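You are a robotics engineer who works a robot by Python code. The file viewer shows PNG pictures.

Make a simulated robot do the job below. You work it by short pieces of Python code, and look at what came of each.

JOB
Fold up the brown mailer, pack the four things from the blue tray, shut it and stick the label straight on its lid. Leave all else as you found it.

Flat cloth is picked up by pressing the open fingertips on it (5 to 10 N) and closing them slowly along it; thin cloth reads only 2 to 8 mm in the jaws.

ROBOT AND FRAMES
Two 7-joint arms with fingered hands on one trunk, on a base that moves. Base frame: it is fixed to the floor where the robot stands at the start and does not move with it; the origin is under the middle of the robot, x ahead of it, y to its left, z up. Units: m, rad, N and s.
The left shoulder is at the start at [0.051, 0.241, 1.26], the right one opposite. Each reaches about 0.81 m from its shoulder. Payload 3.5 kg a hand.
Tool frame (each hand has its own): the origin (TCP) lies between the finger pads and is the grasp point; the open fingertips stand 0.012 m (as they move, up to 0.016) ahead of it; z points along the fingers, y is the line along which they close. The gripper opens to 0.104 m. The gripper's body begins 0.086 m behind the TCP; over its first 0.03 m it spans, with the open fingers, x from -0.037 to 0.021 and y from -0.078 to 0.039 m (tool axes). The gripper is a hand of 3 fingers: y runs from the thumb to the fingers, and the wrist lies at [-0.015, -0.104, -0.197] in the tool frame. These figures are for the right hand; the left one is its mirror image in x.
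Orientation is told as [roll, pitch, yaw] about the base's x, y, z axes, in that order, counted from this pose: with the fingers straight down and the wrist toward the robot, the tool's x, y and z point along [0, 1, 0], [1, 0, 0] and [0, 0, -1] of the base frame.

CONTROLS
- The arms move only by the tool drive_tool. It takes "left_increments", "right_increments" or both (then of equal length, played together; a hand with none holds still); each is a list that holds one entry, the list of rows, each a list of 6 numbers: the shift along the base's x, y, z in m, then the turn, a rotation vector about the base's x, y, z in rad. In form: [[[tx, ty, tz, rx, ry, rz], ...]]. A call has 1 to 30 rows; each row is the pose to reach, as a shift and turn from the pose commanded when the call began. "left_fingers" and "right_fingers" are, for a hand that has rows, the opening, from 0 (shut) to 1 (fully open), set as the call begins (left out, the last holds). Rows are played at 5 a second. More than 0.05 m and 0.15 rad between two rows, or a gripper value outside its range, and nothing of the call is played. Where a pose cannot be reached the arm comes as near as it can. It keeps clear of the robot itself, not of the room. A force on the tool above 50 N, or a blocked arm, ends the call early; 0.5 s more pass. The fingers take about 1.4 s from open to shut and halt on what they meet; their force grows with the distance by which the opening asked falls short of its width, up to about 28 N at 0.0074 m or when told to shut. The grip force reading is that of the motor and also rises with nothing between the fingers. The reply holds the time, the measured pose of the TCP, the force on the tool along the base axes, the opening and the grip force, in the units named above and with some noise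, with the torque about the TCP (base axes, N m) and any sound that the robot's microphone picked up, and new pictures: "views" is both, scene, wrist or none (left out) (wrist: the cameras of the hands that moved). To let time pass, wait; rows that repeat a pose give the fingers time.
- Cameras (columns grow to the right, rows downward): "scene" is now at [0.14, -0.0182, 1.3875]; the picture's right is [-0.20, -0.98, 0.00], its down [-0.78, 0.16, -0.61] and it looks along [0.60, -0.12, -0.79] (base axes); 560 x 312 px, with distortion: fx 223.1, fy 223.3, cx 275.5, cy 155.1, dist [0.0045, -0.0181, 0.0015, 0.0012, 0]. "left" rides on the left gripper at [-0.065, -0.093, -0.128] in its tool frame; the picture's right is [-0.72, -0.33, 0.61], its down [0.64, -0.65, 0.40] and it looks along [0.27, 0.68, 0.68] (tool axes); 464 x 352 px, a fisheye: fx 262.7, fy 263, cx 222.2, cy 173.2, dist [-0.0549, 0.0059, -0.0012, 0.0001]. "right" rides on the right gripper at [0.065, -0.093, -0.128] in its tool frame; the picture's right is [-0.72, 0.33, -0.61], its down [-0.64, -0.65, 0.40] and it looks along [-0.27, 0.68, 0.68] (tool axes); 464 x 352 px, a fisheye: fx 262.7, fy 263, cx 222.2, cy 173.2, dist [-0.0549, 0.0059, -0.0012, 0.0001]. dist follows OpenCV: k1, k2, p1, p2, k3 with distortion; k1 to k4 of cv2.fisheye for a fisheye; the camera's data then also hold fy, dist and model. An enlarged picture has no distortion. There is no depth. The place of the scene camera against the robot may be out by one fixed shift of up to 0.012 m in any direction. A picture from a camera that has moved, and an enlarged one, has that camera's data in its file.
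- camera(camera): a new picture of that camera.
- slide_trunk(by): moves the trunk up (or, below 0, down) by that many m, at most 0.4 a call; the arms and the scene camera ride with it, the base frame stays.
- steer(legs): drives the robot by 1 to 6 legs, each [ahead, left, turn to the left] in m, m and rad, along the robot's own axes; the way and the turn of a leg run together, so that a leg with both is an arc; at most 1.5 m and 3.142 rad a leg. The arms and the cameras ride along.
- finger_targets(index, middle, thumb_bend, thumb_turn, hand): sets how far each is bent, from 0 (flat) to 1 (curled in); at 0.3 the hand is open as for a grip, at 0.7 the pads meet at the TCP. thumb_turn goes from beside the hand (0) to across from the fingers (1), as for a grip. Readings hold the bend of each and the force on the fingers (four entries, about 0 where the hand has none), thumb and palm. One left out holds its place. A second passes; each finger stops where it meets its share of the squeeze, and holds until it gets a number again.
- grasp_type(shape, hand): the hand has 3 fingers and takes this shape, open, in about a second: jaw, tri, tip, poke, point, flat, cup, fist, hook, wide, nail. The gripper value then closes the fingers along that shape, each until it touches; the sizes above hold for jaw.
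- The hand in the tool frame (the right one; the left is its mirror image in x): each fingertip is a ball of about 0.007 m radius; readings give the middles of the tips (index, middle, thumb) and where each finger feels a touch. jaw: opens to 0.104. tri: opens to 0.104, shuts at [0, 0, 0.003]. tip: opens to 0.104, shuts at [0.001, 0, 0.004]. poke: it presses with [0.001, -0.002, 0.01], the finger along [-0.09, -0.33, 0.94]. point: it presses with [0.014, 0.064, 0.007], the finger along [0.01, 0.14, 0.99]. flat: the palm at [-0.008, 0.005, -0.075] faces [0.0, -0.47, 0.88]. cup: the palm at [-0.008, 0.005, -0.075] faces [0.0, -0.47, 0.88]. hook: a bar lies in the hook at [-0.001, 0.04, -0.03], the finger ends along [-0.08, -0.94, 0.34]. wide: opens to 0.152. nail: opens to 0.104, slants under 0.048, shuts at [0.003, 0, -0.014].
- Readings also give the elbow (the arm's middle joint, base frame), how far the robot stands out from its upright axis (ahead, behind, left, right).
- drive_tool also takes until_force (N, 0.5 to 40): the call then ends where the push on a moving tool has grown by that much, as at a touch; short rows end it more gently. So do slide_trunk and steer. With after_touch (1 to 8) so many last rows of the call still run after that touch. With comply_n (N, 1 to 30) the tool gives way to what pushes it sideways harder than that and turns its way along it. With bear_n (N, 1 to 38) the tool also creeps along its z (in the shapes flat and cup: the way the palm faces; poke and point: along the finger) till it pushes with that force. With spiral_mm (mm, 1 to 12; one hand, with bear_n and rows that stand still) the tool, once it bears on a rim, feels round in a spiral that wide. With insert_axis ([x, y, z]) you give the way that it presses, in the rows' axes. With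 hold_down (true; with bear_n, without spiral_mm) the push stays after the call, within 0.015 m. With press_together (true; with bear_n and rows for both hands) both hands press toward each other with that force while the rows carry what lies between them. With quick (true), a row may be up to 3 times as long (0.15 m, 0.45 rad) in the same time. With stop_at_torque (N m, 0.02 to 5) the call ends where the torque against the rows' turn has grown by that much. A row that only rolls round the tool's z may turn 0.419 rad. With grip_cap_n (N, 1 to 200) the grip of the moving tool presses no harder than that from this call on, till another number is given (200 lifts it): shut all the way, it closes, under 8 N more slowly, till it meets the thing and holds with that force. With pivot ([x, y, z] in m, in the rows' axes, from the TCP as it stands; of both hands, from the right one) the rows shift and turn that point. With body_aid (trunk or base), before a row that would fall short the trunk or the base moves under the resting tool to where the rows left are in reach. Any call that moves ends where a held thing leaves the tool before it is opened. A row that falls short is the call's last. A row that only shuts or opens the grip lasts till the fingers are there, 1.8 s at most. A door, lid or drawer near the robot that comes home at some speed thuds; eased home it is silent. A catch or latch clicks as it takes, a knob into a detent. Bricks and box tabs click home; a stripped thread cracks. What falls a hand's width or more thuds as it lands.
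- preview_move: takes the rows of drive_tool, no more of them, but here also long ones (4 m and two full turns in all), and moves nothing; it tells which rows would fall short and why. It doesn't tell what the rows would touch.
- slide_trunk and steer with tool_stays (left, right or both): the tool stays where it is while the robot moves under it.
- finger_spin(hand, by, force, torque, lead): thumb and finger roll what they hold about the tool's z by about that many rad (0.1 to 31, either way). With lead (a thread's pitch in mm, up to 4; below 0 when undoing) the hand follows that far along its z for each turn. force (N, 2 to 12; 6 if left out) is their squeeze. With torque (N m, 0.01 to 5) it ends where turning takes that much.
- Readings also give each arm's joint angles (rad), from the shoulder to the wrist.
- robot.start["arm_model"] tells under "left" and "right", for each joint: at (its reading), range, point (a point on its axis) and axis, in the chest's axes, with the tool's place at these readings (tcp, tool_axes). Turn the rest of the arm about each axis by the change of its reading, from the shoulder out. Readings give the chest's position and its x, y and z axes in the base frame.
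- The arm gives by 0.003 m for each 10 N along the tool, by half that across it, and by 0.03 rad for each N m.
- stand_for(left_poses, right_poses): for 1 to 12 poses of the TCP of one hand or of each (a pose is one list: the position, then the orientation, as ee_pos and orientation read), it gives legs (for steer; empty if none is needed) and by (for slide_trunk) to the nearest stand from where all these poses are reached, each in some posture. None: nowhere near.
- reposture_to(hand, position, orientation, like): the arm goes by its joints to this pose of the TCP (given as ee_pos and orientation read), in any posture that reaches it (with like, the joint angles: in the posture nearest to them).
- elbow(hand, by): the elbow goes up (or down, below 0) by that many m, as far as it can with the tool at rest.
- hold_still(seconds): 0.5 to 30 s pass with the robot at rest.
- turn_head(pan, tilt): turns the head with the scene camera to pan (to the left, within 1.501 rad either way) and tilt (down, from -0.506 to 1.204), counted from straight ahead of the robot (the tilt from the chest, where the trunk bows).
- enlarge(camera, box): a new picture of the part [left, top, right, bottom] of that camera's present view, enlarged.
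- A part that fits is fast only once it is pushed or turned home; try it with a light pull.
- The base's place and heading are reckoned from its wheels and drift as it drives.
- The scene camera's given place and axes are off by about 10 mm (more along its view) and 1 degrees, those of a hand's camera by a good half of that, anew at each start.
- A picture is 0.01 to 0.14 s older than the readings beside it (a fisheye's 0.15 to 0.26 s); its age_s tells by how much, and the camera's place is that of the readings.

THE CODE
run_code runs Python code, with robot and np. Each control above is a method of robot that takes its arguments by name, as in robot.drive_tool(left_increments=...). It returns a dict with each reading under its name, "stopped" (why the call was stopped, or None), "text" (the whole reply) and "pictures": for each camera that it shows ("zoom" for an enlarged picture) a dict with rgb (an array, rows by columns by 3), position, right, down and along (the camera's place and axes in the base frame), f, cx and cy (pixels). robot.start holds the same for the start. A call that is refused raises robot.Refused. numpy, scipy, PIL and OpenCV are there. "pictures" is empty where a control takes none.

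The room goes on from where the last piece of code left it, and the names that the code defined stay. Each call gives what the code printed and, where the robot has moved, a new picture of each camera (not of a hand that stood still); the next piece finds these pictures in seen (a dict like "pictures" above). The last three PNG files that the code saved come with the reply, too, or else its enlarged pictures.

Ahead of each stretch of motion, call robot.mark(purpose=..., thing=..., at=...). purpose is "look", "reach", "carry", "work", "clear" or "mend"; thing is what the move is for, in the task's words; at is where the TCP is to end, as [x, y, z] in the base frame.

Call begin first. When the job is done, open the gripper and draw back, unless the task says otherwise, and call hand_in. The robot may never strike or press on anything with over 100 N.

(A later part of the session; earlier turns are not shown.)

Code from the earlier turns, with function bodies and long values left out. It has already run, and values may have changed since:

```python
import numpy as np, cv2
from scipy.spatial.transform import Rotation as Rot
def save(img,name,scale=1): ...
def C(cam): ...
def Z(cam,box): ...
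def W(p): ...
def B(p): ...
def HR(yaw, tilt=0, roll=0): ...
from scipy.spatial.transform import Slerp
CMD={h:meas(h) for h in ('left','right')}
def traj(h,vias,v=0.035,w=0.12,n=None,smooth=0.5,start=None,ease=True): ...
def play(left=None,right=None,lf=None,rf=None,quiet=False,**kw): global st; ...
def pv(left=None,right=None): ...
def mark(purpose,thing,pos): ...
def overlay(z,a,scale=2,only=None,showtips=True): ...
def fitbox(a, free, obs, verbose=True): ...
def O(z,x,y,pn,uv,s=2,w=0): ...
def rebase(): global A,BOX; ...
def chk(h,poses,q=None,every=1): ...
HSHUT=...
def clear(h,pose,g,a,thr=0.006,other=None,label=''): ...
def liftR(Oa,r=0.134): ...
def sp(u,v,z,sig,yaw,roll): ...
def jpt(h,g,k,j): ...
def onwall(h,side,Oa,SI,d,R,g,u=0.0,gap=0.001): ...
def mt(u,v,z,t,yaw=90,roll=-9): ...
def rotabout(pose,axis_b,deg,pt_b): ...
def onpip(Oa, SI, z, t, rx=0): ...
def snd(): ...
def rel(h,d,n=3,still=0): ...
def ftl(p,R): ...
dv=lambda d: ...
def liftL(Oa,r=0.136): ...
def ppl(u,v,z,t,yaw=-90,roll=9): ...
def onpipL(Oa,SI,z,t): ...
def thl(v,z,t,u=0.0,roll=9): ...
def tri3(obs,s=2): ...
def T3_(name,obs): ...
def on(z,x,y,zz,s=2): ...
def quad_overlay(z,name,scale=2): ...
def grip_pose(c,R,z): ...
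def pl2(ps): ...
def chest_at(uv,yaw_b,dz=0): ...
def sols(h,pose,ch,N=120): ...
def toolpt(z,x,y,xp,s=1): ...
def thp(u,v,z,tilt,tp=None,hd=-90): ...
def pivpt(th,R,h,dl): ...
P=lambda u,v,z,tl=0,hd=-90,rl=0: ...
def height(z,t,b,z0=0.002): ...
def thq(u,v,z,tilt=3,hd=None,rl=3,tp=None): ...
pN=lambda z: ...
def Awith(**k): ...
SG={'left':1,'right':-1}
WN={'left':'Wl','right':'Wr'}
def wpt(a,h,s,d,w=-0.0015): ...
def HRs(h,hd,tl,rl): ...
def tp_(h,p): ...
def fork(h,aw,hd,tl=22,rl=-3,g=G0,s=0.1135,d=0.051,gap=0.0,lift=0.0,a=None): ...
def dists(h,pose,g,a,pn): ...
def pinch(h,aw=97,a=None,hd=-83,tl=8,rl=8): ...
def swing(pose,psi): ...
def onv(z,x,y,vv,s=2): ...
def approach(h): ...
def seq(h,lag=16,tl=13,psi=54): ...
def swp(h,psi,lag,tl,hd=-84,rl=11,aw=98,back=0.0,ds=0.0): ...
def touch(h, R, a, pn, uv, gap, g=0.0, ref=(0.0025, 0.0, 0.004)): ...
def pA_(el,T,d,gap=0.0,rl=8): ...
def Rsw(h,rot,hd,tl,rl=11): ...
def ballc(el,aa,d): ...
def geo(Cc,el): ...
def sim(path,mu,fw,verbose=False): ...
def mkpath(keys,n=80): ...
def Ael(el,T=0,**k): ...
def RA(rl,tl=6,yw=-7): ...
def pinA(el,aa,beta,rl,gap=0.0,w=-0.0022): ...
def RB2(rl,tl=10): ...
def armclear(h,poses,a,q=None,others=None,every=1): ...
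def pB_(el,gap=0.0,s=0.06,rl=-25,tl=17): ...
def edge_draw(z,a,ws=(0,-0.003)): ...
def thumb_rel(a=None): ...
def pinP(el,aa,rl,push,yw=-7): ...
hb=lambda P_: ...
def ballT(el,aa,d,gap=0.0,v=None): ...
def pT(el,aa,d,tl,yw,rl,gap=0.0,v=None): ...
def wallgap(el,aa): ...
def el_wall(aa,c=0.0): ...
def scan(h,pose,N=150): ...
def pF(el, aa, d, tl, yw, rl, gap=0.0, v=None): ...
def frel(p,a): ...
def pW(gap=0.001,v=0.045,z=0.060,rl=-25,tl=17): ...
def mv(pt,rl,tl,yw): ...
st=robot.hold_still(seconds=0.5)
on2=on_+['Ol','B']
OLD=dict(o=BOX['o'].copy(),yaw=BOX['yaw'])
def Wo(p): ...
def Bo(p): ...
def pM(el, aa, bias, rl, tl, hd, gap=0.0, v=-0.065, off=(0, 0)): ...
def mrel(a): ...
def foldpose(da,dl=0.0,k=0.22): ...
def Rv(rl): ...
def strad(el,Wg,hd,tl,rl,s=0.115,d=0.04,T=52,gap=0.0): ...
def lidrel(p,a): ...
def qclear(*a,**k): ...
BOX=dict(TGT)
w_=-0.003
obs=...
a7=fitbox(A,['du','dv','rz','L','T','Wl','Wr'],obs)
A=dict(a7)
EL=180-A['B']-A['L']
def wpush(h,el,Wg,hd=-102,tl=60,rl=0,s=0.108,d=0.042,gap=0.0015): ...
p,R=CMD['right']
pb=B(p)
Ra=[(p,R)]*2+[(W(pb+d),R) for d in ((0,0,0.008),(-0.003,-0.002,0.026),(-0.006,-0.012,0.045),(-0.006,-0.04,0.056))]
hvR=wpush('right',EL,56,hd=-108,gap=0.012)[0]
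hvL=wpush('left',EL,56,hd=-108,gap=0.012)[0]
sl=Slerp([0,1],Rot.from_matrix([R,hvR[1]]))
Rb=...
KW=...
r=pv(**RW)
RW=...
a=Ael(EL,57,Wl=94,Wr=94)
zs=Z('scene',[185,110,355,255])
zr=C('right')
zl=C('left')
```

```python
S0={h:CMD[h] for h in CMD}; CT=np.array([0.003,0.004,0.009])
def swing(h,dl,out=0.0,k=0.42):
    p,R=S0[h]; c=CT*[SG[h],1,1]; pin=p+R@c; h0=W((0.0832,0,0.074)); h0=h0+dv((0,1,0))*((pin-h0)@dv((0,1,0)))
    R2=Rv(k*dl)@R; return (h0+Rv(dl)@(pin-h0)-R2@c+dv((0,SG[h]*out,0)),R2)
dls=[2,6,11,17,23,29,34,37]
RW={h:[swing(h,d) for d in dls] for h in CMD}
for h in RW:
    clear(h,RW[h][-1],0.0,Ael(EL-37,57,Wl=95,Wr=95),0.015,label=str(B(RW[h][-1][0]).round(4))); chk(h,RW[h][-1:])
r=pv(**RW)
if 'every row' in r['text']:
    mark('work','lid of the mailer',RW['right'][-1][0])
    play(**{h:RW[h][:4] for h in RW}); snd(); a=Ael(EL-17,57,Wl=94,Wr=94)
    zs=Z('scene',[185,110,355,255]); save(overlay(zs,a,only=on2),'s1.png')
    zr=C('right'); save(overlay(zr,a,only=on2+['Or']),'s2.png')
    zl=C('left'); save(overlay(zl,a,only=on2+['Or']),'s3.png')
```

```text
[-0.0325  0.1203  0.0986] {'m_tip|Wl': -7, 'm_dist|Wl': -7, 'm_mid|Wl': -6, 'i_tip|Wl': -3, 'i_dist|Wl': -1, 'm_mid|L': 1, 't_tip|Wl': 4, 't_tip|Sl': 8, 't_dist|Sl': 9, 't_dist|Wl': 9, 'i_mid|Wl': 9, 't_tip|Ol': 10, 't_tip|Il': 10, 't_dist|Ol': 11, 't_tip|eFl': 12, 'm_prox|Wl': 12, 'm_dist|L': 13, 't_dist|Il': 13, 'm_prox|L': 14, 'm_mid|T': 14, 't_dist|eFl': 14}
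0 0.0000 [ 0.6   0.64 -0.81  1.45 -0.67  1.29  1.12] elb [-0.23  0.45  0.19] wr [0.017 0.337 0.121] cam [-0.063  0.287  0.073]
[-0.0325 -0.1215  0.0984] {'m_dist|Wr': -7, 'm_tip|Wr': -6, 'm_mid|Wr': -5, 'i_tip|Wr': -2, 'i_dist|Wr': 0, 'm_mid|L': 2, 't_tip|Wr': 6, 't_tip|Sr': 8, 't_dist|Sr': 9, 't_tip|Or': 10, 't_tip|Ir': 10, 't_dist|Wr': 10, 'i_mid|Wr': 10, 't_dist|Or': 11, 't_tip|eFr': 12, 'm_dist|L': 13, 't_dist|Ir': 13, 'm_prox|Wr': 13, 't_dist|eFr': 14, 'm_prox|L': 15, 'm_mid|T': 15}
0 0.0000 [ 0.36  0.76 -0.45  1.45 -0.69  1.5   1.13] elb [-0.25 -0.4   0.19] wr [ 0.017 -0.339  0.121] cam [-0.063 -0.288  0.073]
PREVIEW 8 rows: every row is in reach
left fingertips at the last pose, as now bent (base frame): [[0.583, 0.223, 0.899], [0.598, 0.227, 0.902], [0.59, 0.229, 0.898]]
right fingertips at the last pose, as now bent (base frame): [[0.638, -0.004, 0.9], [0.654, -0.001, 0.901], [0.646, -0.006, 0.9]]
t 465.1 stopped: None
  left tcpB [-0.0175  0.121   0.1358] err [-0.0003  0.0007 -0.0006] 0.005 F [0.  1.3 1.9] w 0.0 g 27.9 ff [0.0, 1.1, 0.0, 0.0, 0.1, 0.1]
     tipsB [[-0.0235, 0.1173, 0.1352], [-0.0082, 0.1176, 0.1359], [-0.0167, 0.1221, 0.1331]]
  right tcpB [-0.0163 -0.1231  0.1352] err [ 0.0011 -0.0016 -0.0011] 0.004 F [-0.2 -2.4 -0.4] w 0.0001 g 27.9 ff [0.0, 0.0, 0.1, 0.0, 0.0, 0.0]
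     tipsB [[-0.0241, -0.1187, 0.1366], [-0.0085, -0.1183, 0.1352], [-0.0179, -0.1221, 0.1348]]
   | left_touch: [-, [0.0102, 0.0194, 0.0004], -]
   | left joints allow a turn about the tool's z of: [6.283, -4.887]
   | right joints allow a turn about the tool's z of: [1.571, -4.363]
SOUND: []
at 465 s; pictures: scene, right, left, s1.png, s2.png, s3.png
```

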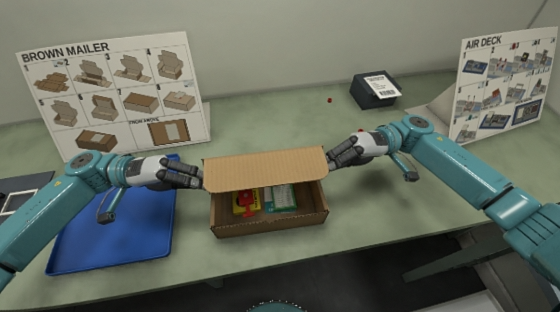

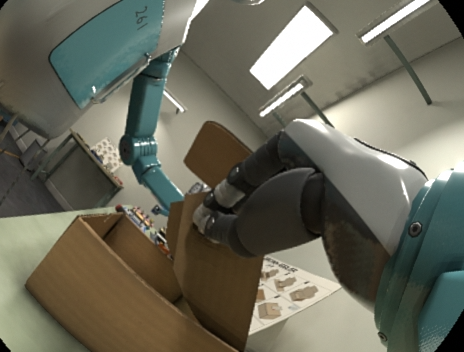

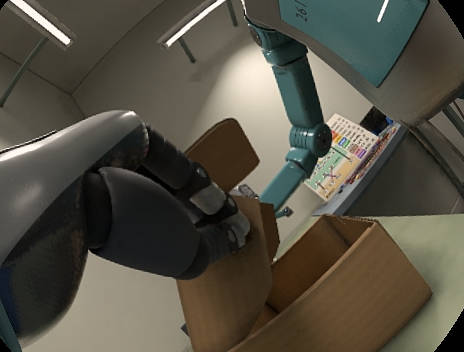

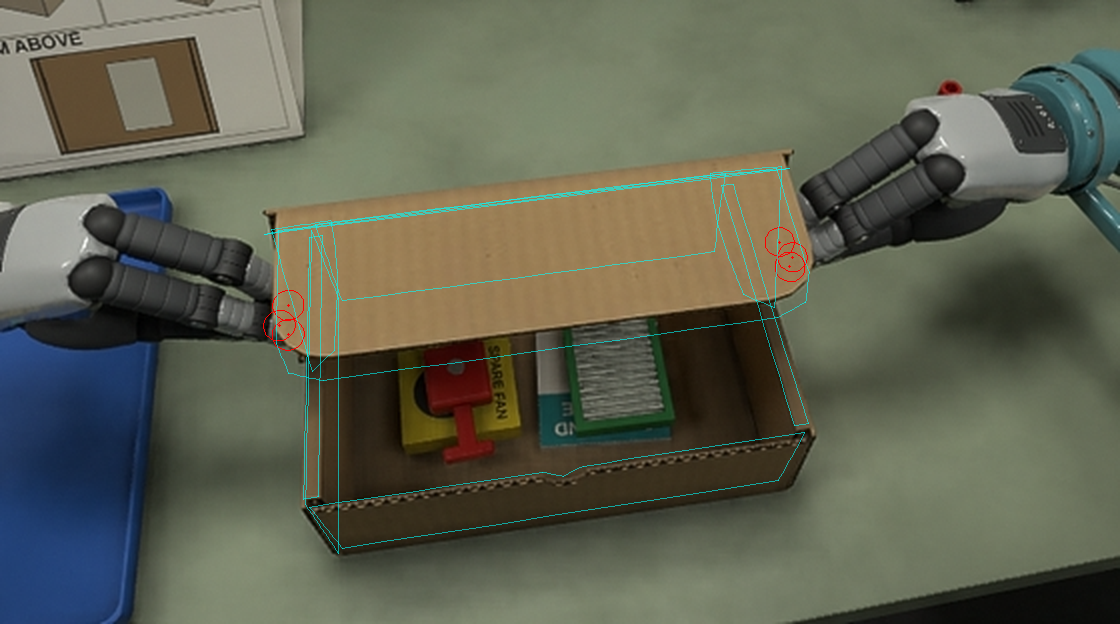

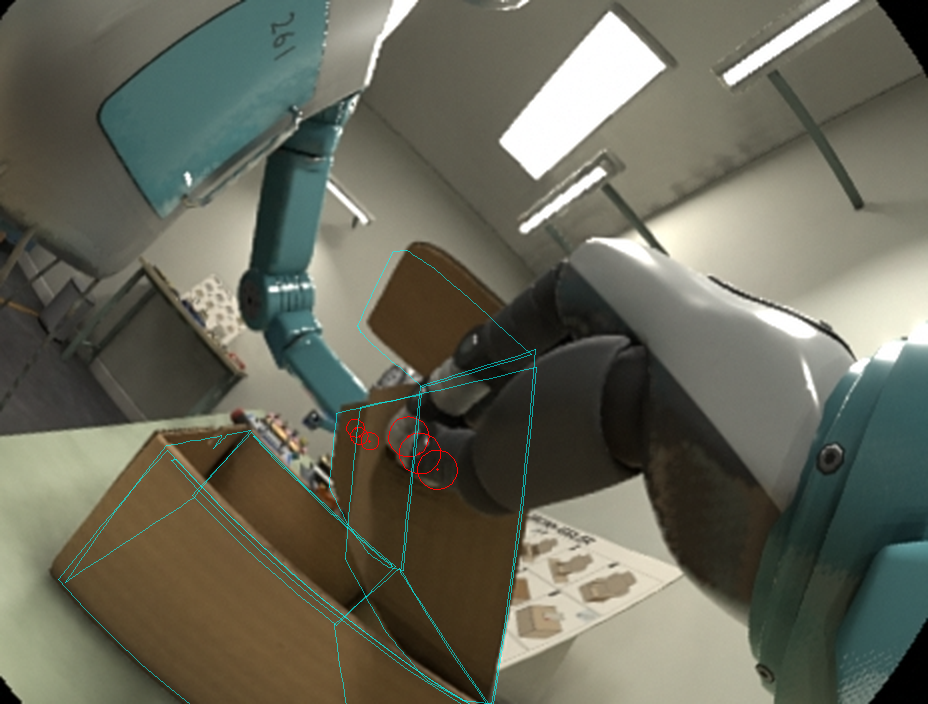

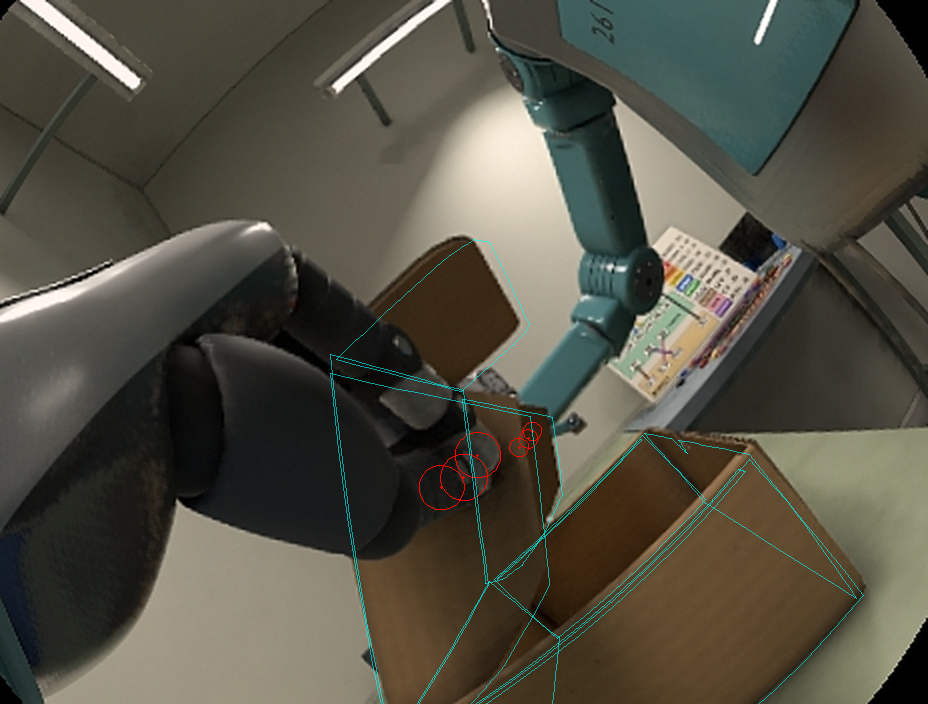

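```python
play(**{h:[swing(h,d) for d in (20,24,28,30,30,30)] for h in CMD}); snd(); a=Ael(EL-27,57,Wl=94,Wr=94)
zs=Z('scene',[185,110,355,255]); save(overlay(zs,a,only=on2),'s1.png')
zr=C('right'); save(overlay(zr,a,only=on2+['Or']),'s2.png')
zl=C('left'); save(overlay(zl,a,only=on2+['Or']),'s3.png')
```

```text
t 466.5 stopped: None
  left tcpB [-0.0282  0.121   0.1122] err [ 0.0004  0.0007 -0.0002] 0.005 F [-0.   0.8 -0.5] w 0.0 g 28.1 ff [0.0, 0.7, 0.0, 0.0, 0.1, 0.0]
     tipsB [[-0.0342, 0.1173, 0.1111], [-0.019, 0.1176, 0.1132], [-0.0272, 0.1221, 0.1096]]
  right tcpB [-0.0284 -0.12    0.1131] err [0.0003 0.0015 0.0009] 0.004 F [-0.6 -1.1  0.3] w 0.0001 g 27.9 ff [0.1, 0.0, 0.1, 0.1, 0.0, 0.0]
     tipsB [[-0.0363, -0.1157, 0.1138], [-0.0207, -0.1152, 0.1139], [-0.0299, -0.119, 0.1126]]
   | left_mean force: [-0.49, 1.19, 0.52]
   | left_touch: [-, [0.0101, 0.019, 0.0], -]
   | right_mean force: [-0.05, -1.13, 0.28]
   | left joints allow a turn about the tool's z of: [6.283, -4.887]
   | right joints allow a turn about the tool's z of: [1.745, -4.538]
SOUND: []
at 467 s; pictures: scene, right, left, s1.png, s2.png, s3.png
```

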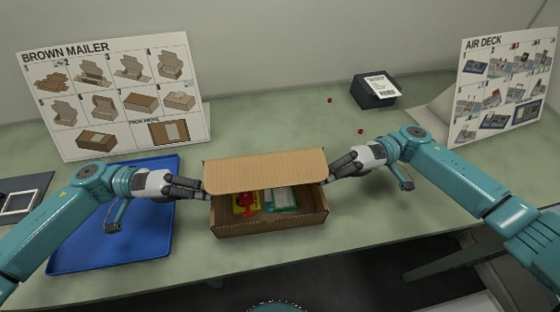

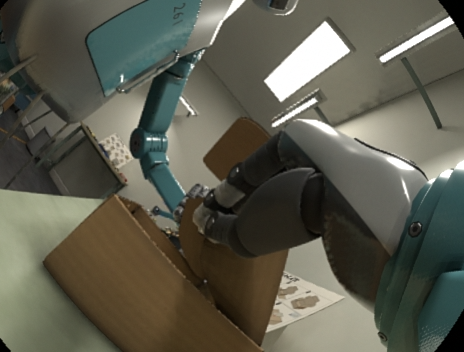

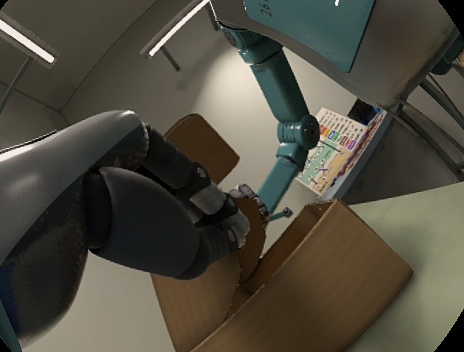

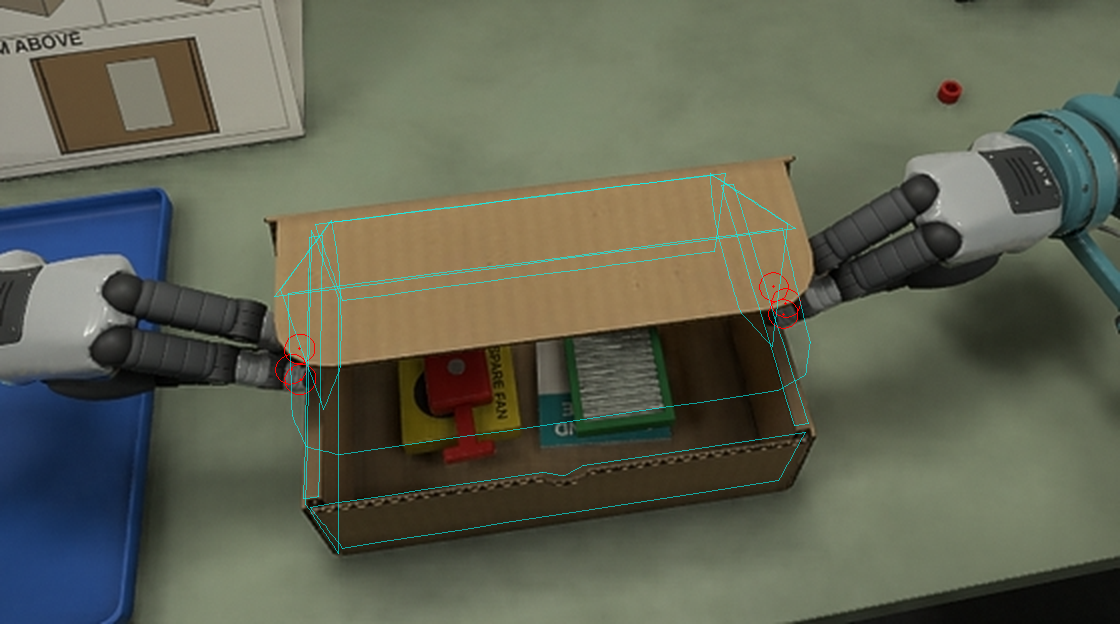

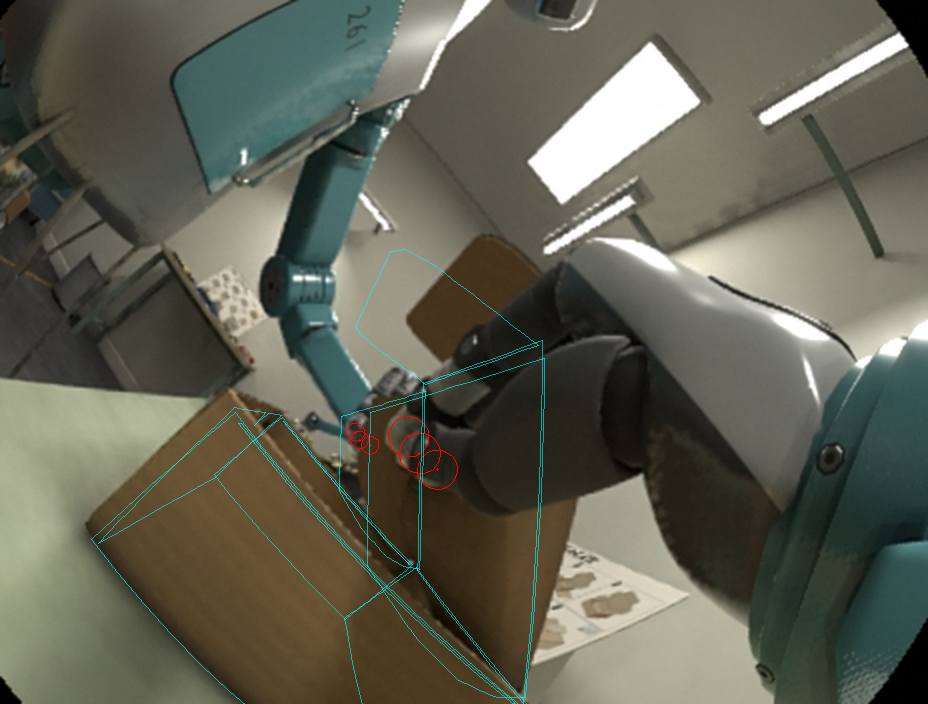

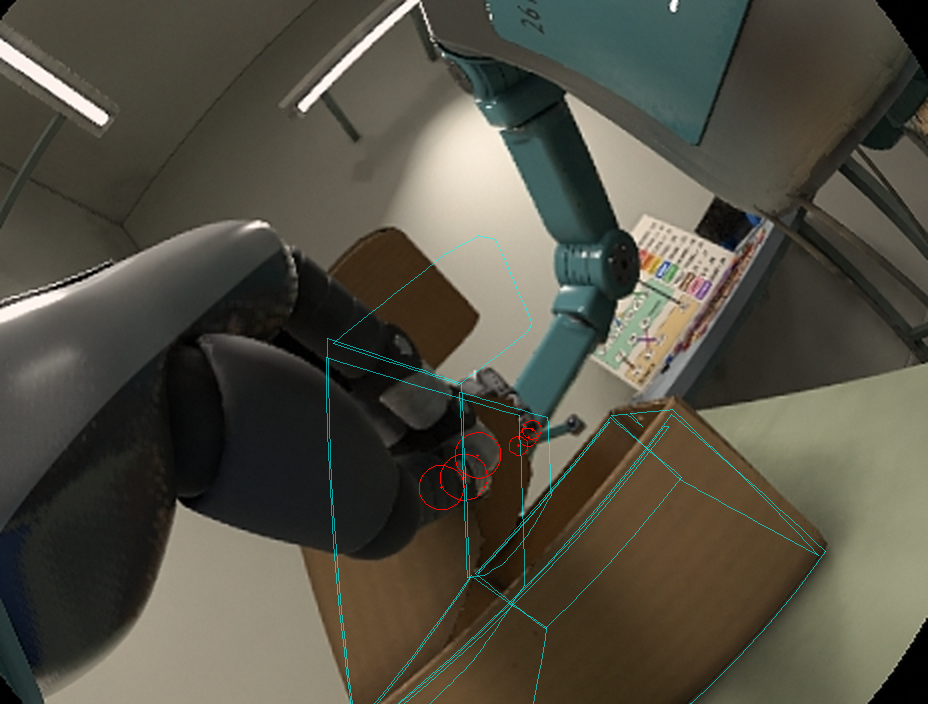

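```python
print(st['left_fingertips'],st['right_fingertips'])
HSHUT_old={k:list(v) for k,v in HSHUT.items()}
HSHUT['i'][3]=(-0.0055,0.0025,0.0045); HSHUT['m'][3]=(0.0102,0.0025,0.0045); HSHUT['t'][3]=(0,-0.0025,0.0035)
HSHUT['i'][2]=(-0.007,0.012,-0.0105); HSHUT['m'][2]=(0.0113,0.018,-0.003); HSHUT['t'][2]=(0,-0.012,-0.016)
A=Ael(56,57,Wl=88,Wr=88)
def RT(rl,tl=22,hd=-92): return Rv(rl)@HR(hd,tl,0)
def RL_(rl,tl=25,hd=90): return Rv(rl)@HR(hd,tl,0)
hvL=(W((-0.052,0.0,0.262)),RT(4)); hvR=(W((0.108,-0.002,0.125)),RL_(-22))
rel={h:[(CMD[h][0]+dv((0,SG[h]*x,0)),CMD[h][1]) for x in (0.001,0.0025,0.0045,0.008,0.016)] for h in CMD}
sl=Slerp([0,1],Rot.from_matrix([CMD['left'][1],hvL[1]])); sr=Slerp([0,1],Rot.from_matrix([CMD['right'][1],hvR[1]]))
Lb=traj('left',[(W((-0.035,0.175,0.15)),sl(0.15).as_matrix()),(W((-0.045,0.175,0.25)),sl(0.5).as_matrix()),(W((-0.05,0.09,0.278)),sl(0.8).as_matrix()),hvL],start=rel['left'][-1],n=11)
Rb=traj('right',[(W((0.0,-0.17,0.12)),sr(0.15).as_matrix()),(W((0.112,-0.165,0.135)),sr(0.6).as_matrix()),hvR],start=rel['right'][-1],n=11)
for i in range(11):
    for e in (54,68):
        c1=qclear('left',Lb[i],0.0,Ael(e,57,Wl=85,Wr=85),0.018,other=('right',Rb[i],0.0)); c2=qclear('right',Rb[i],0.0,Ael(e,57,Wl=85,Wr=85),0.018)
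        if c1 or c2: print(i,e,c1,c2)
armclear('right',Rb,Ael(68,57),every=3); armclear('left',Lb,Ael(68,57),every=3)
RW={'left':rel['left']+Lb,'right':rel['right']+Rb}; r=pv(**RW)
```

```text
[[-0.0053, 0.0025, 0.004], [0.0097, 0.0, 0.0021], [0.0003, -0.003, 0.0004]] [[0.0067, 0.0049, 0.0037], [-0.0084, 0.0009, 0.0034], [0.0014, 0.0005, 0.0012]]
0 54 {'i_tip|Wl': 18, 'm_mid|Wl': 16, 'm_tip|Wl': 15, 'm_dist|Wl': 14} {'i_tip|Wr': 18, 'm_mid|Wr': 17, 'm_tip|Wr': 16, 'm_dist|Wr': 14}
0 68 {'m_mid|Wl': 16, 'm_dist|Wl': 15} {'m_mid|Wr': 15, 'm_tip|Wr': 16, 'm_dist|Wr': 13}
0 e0.0000 [ 0.42  0.81 -0.46  1.41 -0.65  1.54  1.23] fore [ 0.032 -0.365  0.141] [-0.236 -0.428  0.184] axis dist 0.249
3 e0.0001 [ 0.81  0.73 -0.61  1.08 -0.8   1.6   1.53] fore [ 0.117 -0.375  0.194] [-0.159 -0.406  0.217] axis dist 0.268
6 e0.0000 [ 1.02  0.59 -0.76  0.96 -0.97  1.52  1.79] fore [ 0.166 -0.309  0.227] [-0.107 -0.364  0.237] axis dist 0.219
9 e0.0000 [ 1.08  0.45 -0.9   1.05 -1.1   1.34  2.1 ] fore [ 0.171 -0.199  0.242] [-0.079 -0.32   0.238] axis dist 0.141
10 e0.0000 [ 1.1   0.41 -0.92  1.04 -1.12  1.32  2.14] fore [ 0.172 -0.18   0.244] [-0.074 -0.31   0.239] axis dist 0.129
0 e0.0000 [ 0.62  0.73 -0.79  1.52 -0.62  1.29  1.22] fore [0.018 0.365 0.15 ] [-0.228  0.492  0.184] axis dist 0.250
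3 e0.0000 [ 0.74  1.   -0.76  1.9  -0.67  1.08  1.6 ] fore [-0.008  0.385  0.282] [-0.232  0.549  0.256] axis dist 0.282
6 e0.0000 [ 1.11  0.95 -0.94  2.14 -1.01  0.88  2.23] fore [-0.028  0.307  0.382] [-0.172  0.533  0.304] axis dist 0.252
9 e0.0000 [ 1.39  0.64 -1.21  2.14 -1.48  0.81  2.82] fore [-0.04   0.19   0.406] [-0.088  0.454  0.331] axis dist 0.196
10 e0.0000 [ 1.42  0.58 -1.24  2.12 -1.54  0.81  2.9 ] fore [-0.041  0.17   0.407] [-0.076  0.437  0.334] axis dist 0.189
PREVIEW 16 rows: every row is in reach
left fingertips at the last pose, as now bent (base frame): [[0.594, 0.102, 1.061], [0.607, 0.108, 1.063], [0.598, 0.109, 1.062]]
right fingertips at the last pose, as now bent (base frame): [[0.747, 0.146, 0.928], [0.761, 0.146, 0.921], [0.754, 0.143, 0.926]]
at 467 s; pictures: scene
```

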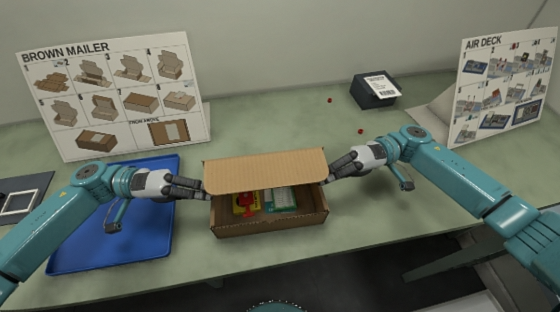

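```python
VL=0.01
def tT(el,aa,rl,tl,hd,d=0.047,gap=0.0,v=None):
    a=Ael(el,aa,Wl=89,Wr=89); return touch('left',RT(rl,tl,hd),a,'T',(0.3085+d,VL if v is None else v),gap),a
for tl,hd in ((22,-100),(32,-98),(42,-92),(50,-80)):
    print('tilt',tl,'heading',hd); ps=[]
    for el,aa,rl in ((57,57,4),(56,100,10),(40,101,12),(29,102,13),(20,99,13)):
        p,a=tT(el,aa,rl,tl,hd); ps.append(p); clear('left',p,0.0,a,0.006,label=f'   {el} {aa} {B(p[0]).round(3)}')
    chk('left',Lb[:8:2]+ps,every=2)
```

```text
tilt 22 heading -100
   57 57 [-0.049  0.012  0.216] {'t_tip|T': 0, 'i_tip|T': 1, 'm_tip|T': 2, 't_dist|T': 3, 'i_dist|T': 5, 'm_dist|T': 5}
   56 100 [-0.046  0.012  0.181] {'m_tip|T': 0, 'm_dist|T': 3, 't_tip|T': 4}
   40 101 [-0.071  0.012  0.142] {'m_tip|T': 0, 'm_dist|T': 2}
   29 102 [-0.08   0.012  0.111] {'m_tip|T': 0, 'm_dist|T': 2}
   20 99 [-0.086  0.012  0.087] {'m_tip|T': 0, 'm_dist|T': 1, 't_tip|F': 2, 'i_tip|F': 4, 't_dist|F': 5}
0 0.0000 [ 0.62  0.73 -0.79  1.52 -0.62  1.29  1.22] elb [-0.24  0.47  0.2 ] wr [0.018 0.365 0.15 ] cam [-0.065  0.315  0.105]
2 0.0000 [ 0.85  1.04 -0.78  2.   -0.72  1.02  1.78] elb [-0.24  0.54  0.29] wr [-0.016  0.375  0.327] cam [-0.095  0.331  0.271]
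4 0.0001 [ 1.29  0.58 -1.24  2.01 -1.39  0.87  2.54] elb [-0.11  0.43  0.31] wr [-0.014  0.178  0.363] cam [-0.095  0.155  0.297]
6 0.0000 [ 1.15  0.63 -1.36  2.11 -1.69  0.72  2.52] elb [-0.14  0.44  0.27] wr [-0.057  0.178  0.292] cam [-0.128  0.155  0.215]
8 0.0000 [ 1.04  0.64 -1.44  2.09 -1.8   0.63  2.45] elb [-0.16  0.45  0.25] wr [-0.075  0.177  0.237] cam [-0.145  0.155  0.159]
tilt 32 heading -98
   57 57 [-0.048  0.012  0.217] {'t_tip|T': 0, 'i_tip|T': 2, 't_dist|T': 2, 'm_tip|T': 3}
   56 100 [-0.046  0.012  0.181] {'m_tip|T': 0, 'm_dist|T': 3, 't_tip|T': 3, 't_dist|T': 5}
   40 101 [-0.071  0.012  0.142] {'m_tip|T': 0, 'm_dist|T': 2, 't_tip|T': 6}
   29 102 [-0.08   0.012  0.111] {'m_tip|T': 0, 'm_dist|T': 2}
   20 99 [-0.086  0.012  0.087] {'m_tip|T': 0, 'm_dist|T': 1, 't_tip|F': 2, 't_dist|F': 4, 'i_tip|F': 5}
0 0.0000 [ 0.62  0.73 -0.79  1.52 -0.62  1.29  1.22] elb [-0.24  0.47  0.2 ] wr [0.018 0.365 0.15 ] cam [-0.065  0.315  0.105]
2 0.0000 [ 0.85  1.04 -0.78  2.   -0.72  1.02  1.78] elb [-0.24  0.54  0.29] wr [-0.016  0.375  0.327] cam [-0.095  0.331  0.271]
4 0.0000 [ 1.15  0.63 -1.17  2.02 -1.28  0.77  2.36] elb [-0.14  0.45  0.28] wr [-0.015  0.202  0.331] cam [-0.096  0.167  0.273]
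6 0.0000 [ 0.99  0.68 -1.26  2.07 -1.47  0.63  2.21] elb [-0.17  0.46  0.25] wr [-0.053  0.202  0.26 ] cam [-0.126  0.167  0.19 ]
8 0.0000 [ 0.87  0.68 -1.31  2.02 -1.5   0.56  2.06] elb [-0.19  0.45  0.22] wr [-0.071  0.202  0.205] cam [-0.142  0.167  0.134]
tilt 42 heading -92
   57 57 [-0.049  0.013  0.216] {'t_tip|T': 0, 't_dist|T': 2, 'i_tip|T': 3, 'm_tip|T': 4}
   56 100 [-0.046  0.013  0.18 ] {'m_tip|T': 0, 'm_dist|T': 3, 't_tip|T': 3, 't_dist|T': 4}
   40 101 [-0.071  0.013  0.141] {'m_tip|T': 0, 'm_dist|T': 2, 't_tip|T': 6}
   29 102 [-0.08   0.013  0.111] {'m_tip|T': 0, 'm_dist|T': 2}
   20 99 [-0.087  0.013  0.086] {'m_tip|T': 0, 't_tip|F': 1, 'm_dist|T': 1, 't_dist|F': 3, 'i_tip|F': 5}
0 0.0000 [ 0.62  0.73 -0.79  1.52 -0.62  1.29  1.22] elb [-0.24  0.47  0.2 ] wr [0.018 0.365 0.15 ] cam [-0.065  0.315  0.105]
2 0.0000 [ 0.85  1.04 -0.78  2.   -0.72  1.02  1.78] elb [-0.24  0.54  0.29] wr [-0.016  0.375  0.327] cam [-0.095  0.331  0.271]
4 0.0000 [ 0.98  0.69 -1.1   2.06 -1.21  0.61  2.22] elb [-0.17  0.46  0.25] wr [-0.032  0.222  0.295] cam [-0.11   0.17   0.245]
6 0.0001 [ 0.77  0.7  -1.13  2.06 -1.28  0.54  1.91] elb [-0.21  0.46  0.21] wr [-0.065  0.222  0.221] cam [-0.136  0.17   0.161]
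8 0.0000 [ 0.62  0.68 -1.12  1.98 -1.23  0.54  1.68] elb [-0.24  0.45  0.19] wr [-0.082  0.222  0.166] cam [-0.152  0.17   0.105]
tilt 50 heading -80
   57 57 [-0.049  0.013  0.216] {'t_tip|T': 0, 't_dist|T': 1, 'i_tip|T': 3, 't_mid|T': 4, 'm_tip|T': 4}
   56 100 [-0.047  0.013  0.18 ] {'m_tip|T': 0, 'm_dist|T': 3, 't_tip|T': 3, 't_dist|T': 4}
   40 101 [-0.071  0.013  0.141] {'m_tip|T': 0, 'm_dist|T': 2, 't_tip|T': 6}
   29 102 [-0.081  0.013  0.11 ] {'m_tip|T': 0, 'm_dist|T': 2}
   20 99 [-0.087  0.013  0.086] {'m_tip|T': 0, 't_tip|F': 1, 'm_dist|T': 1, 't_dist|F': 2, 'i_tip|F': 6}
0 0.0000 [ 0.62  0.73 -0.79  1.52 -0.62  1.29  1.22] elb [-0.24  0.47  0.2 ] wr [0.018 0.365 0.15 ] cam [-0.065  0.315  0.105]
2 0.0000 [ 0.85  1.04 -0.78  2.   -0.72  1.02  1.78] elb [-0.24  0.54  0.29] wr [-0.016  0.375  0.327] cam [-0.095  0.331  0.271]
4 0.0000 [ 0.84  0.77 -1.12  2.18 -1.34  0.29  2.26] elb [-0.2   0.48  0.23] wr [-0.075  0.23   0.261] cam [-0.141  0.157  0.221]
6 0.0001 [ 0.48  0.69 -0.97  2.1  -1.18  0.39  1.67] elb [-0.27  0.46  0.18] wr [-0.104  0.23   0.182] cam [-0.163  0.157  0.132]
8 0.0000 [ 0.29  0.62 -0.89  1.98 -1.09  0.49  1.37] elb [-0.3   0.44  0.15] wr [-0.12   0.23   0.126] cam [-0.179  0.157  0.076]
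at 467 s; pictures: none, as the robot has not moved
```

```python
hvL=(W((-0.050,0.012,0.26)),RT(4,32,-98)); hvR=(W((0.105,0.005,0.122)),RL_(-22))
sl=Slerp([0,1],Rot.from_matrix([CMD['left'][1],hvL[1]])); sr=Slerp([0,1],Rot.from_matrix([CMD['right'][1],hvR[1]]))
Lb=traj('left',[(W((-0.035,0.175,0.15)),sl(0.15).as_matrix()),(W((-0.045,0.175,0.25)),sl(0.5).as_matrix()),(W((-0.05,0.09,0.275)),sl(0.8).as_matrix()),hvL],start=rel['left'][-1],n=11)
Rb=traj('right',[(W((0.0,-0.17,0.12)),sr(0.15).as_matrix()),(W((0.112,-0.165,0.135)),sr(0.6).as_matrix()),hvR],start=rel['right'][-1],n=11)
for i in range(1,11):
    for e in (54,68):
        c1=qclear('left',Lb[i],0.0,Ael(e,57,Wl=85,Wr=85),0.016,other=('right',Rb[i],0.0)); c2=qclear('right',Rb[i],0.0,Ael(e,57,Wl=85,Wr=85),0.016)
        if c1 or c2: print(i,e,c1,c2)
RW={'left':rel['left']+Lb,'right':rel['right']+Rb}; r=pv(**RW)
if 'every row' in r['text']:
    mark('reach','lid and tuck flap of the mailer',hvL[0]); play(**RW); snd(); a=A
    zs=Z('scene',[185,110,355,255]); save(overlay(zs,a,only=on2),'s1.png')
    zr=C('right'); save(overlay(zr,a,only=on2+['Or']),'s2.png')
    zl=C('left'); save(overlay(zl,a,only=on2+['Or']),'s3.png')
```

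```text
PREVIEW 16 rows: every row is in reach
left fingertips at the last pose, as now bent (base frame): [[0.592, 0.114, 1.06], [0.607, 0.119, 1.061], [0.597, 0.121, 1.06]]
right fingertips at the last pose, as now bent (base frame): [[0.742, 0.153, 0.925], [0.756, 0.152, 0.918], [0.749, 0.149, 0.923]]
t 470.2 stopped: None
  left tcpB [-0.0506  0.0128  0.2592] err [-0.0006  0.0008 -0.0008] 0.002 F [-0.5  0.1  0.7] w 0.0 g 28.2 ff [0.0, 0.0, 0.0, 0.1, 0.1, 0.0]
     tipsB [[-0.0563, 0.0093, 0.2567], [-0.0411, 0.0103, 0.2581], [-0.0499, 0.015, 0.2573]]
  right tcpB [0.1049 0.0043 0.1215] err [-0.0001 -0.0007 -0.0005] 0.005 F [1.  0.9 0.2] w 0.0001 g 28.2 ff [0.0, 0.1, 0.0, 0.1, 0.0, 0.0]
     tipsB [[0.0982, 0.0103, 0.1228], [0.1117, 0.0065, 0.1159], [0.1033, 0.0053, 0.1212]]
   | left joints allow a turn about the tool's z of: [6.283, -0.175]
   | right joints allow a turn about the tool's z of: [0.524, -0.524]
SOUND: []
at 470 s; pictures: scene, right, left, s1.png, s2.png, s3.png
```

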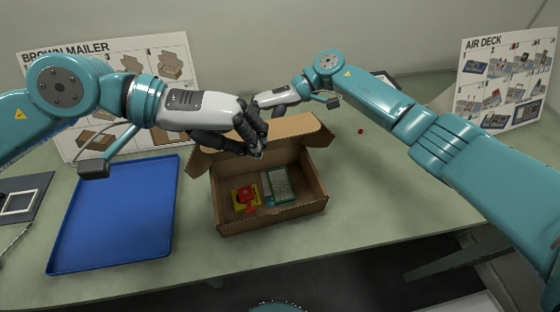

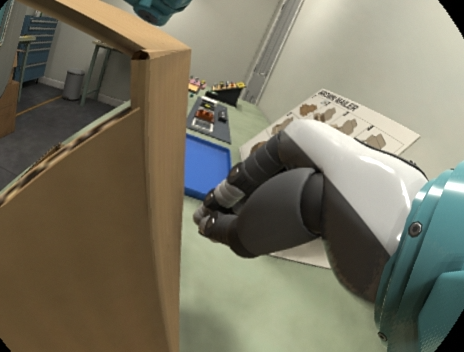

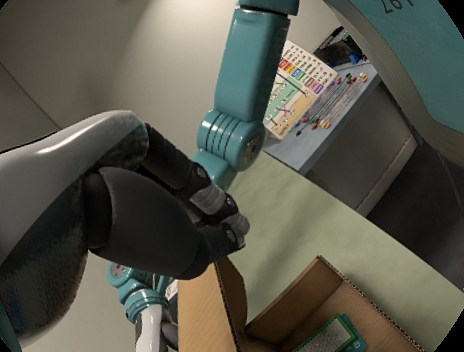

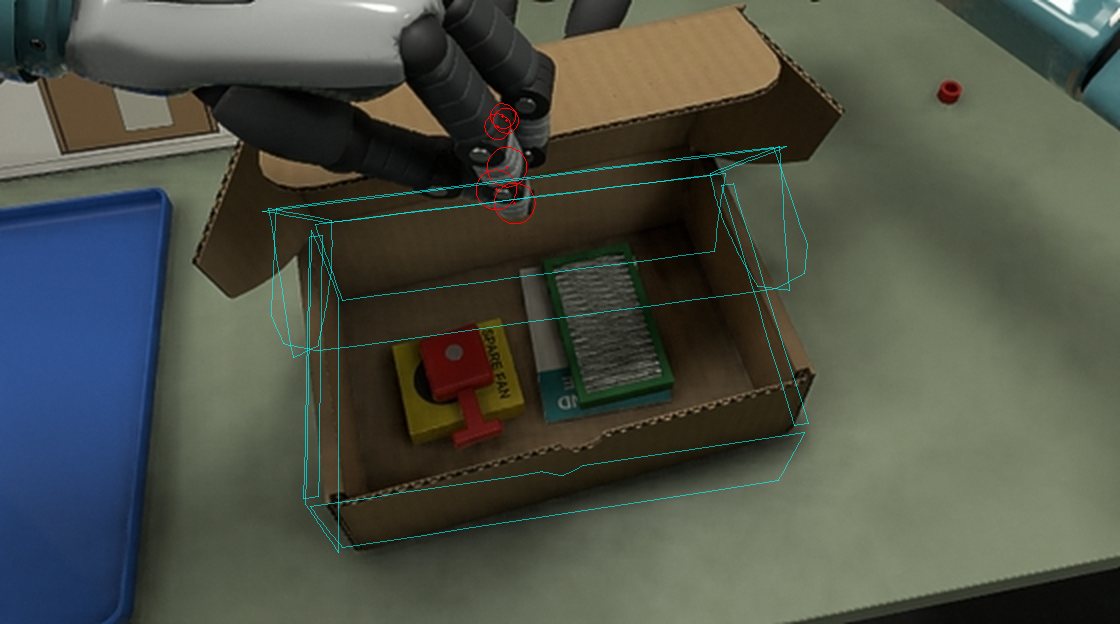

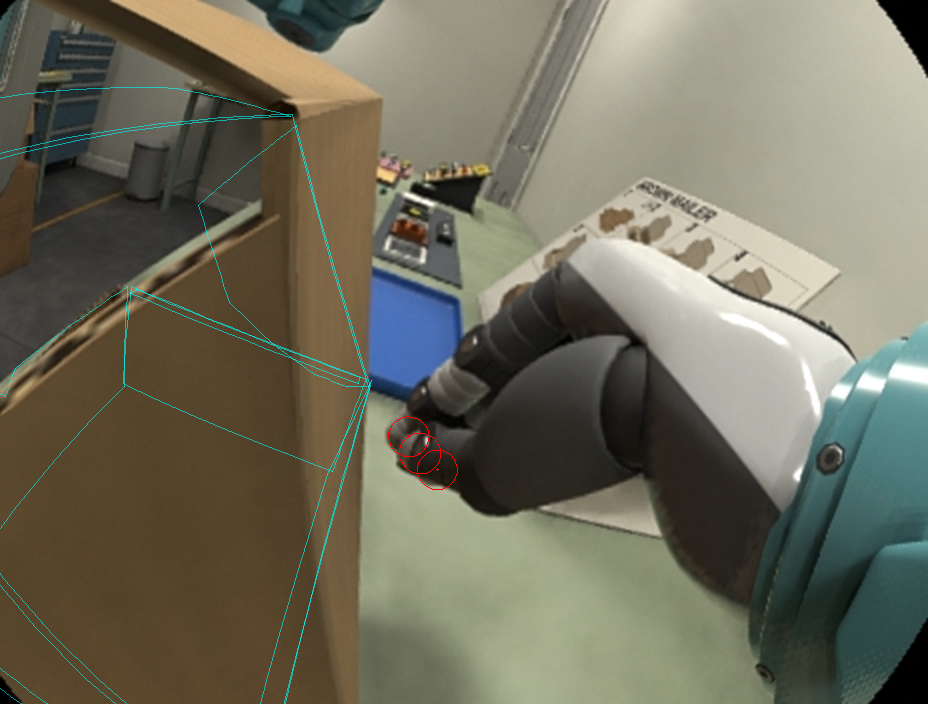

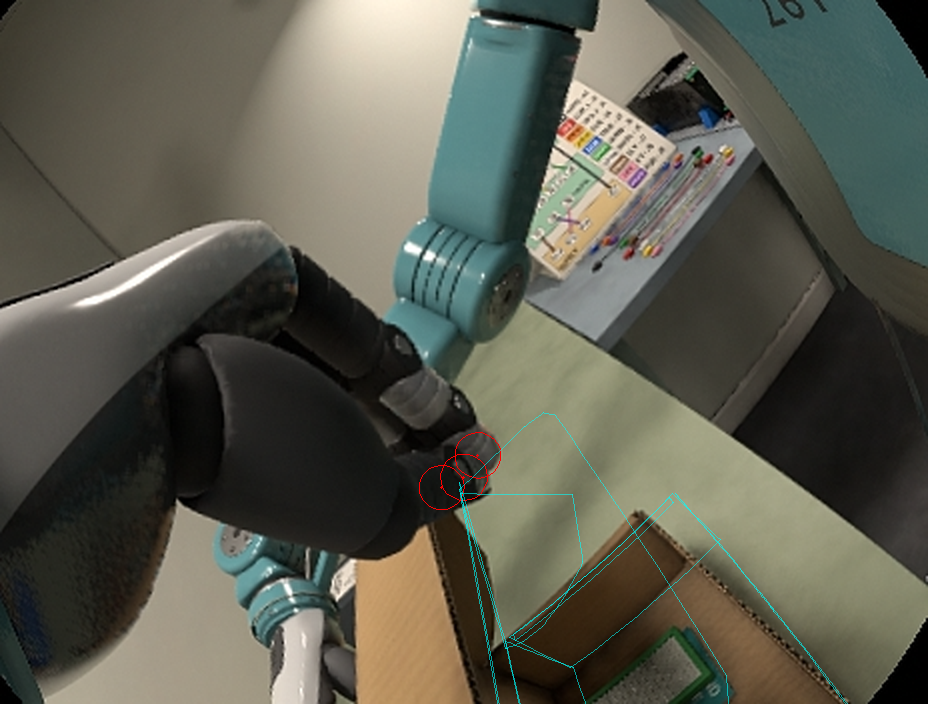

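```python
w_=-0.003
obs=[O(zs,742,7,'L',(0.3085,-0.1125),w=w_),O(zs,195,262,'Wl',(0.2788,0.178),w=-0.0015),O(zs,843,110,'Wr',(0.2788,-0.178),w=-0.0015),O(zs,233,298,'Wl',(0.2217,0.178)),O(zs,808,160,'Wr',(0.2217,-0.178)),
O(zs,335,501,'F',(-0.154,0.1205)),O(zs,809,372,'F',(-0.154,-0.1205)),O(zs,297,190,'T',(0.378,0.089)),O(zs,750,96,'T',(0.378,-0.089)),
O(zr,382,99,'L',(0.3085,0.1125),w=w_),O(zr,298,104,'L',(0.3085,-0.1125),w=w_),O(zl,641,515,'F',(-0.154,-0.1205))]
a8=fitbox(Awith(L=22,Wl=55,Wr=55),['du','dv','rz','L','T','Wl','Wr'],obs); A=dict(a8); rebase(); EL=180-A['B']-A['L']; print('el',EL,Bo(BOX['o']).round(4),BOX['yaw']-OLD['yaw'])
clear('right',CMD['right'],0.0,A,0.03); clear('left',CMD['left'],0.0,A,0.03)
zs=Z('scene',[185,100,355,255]); save(overlay(zs,A,only=on2),'s1.png'); save(overlay(zr,A,only=on2),'s2.png')
```

```text
{'du': 0.0141, 'dv': -0.0002, 'rz': 6.8278, 'L': 22.0348, 'T': 54.8156, 'Wl': 55.3738, 'Wr': 48.1118} res mm [0.4 2.3 1.3 1.  0.6 1.1 3.2 3.5 1.9 2.8 2.5 1.4]
el 72.15379999999999 [ 0.0233 -0.0079  0.    ] 5.099800000000002
 {'i_tip|L': 6, 'cam|Wr': 6, 'i_dist|L': 9, 't_tip|L': 9, 't_dist|L': 10, 'cam|L': 12, 't_mid|L': 15, 'm_tip|L': 18, 'cam|T': 18, 'i_mid|L': 20, 'm_dist|L': 21, 't_prox|L': 23}
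 {'m_tip|T': 22, 'm_dist|T': 25, 't_dist|T': 28, 't_tip|T': 29}
at 470 s; pictures: s1.png, s2.png
```

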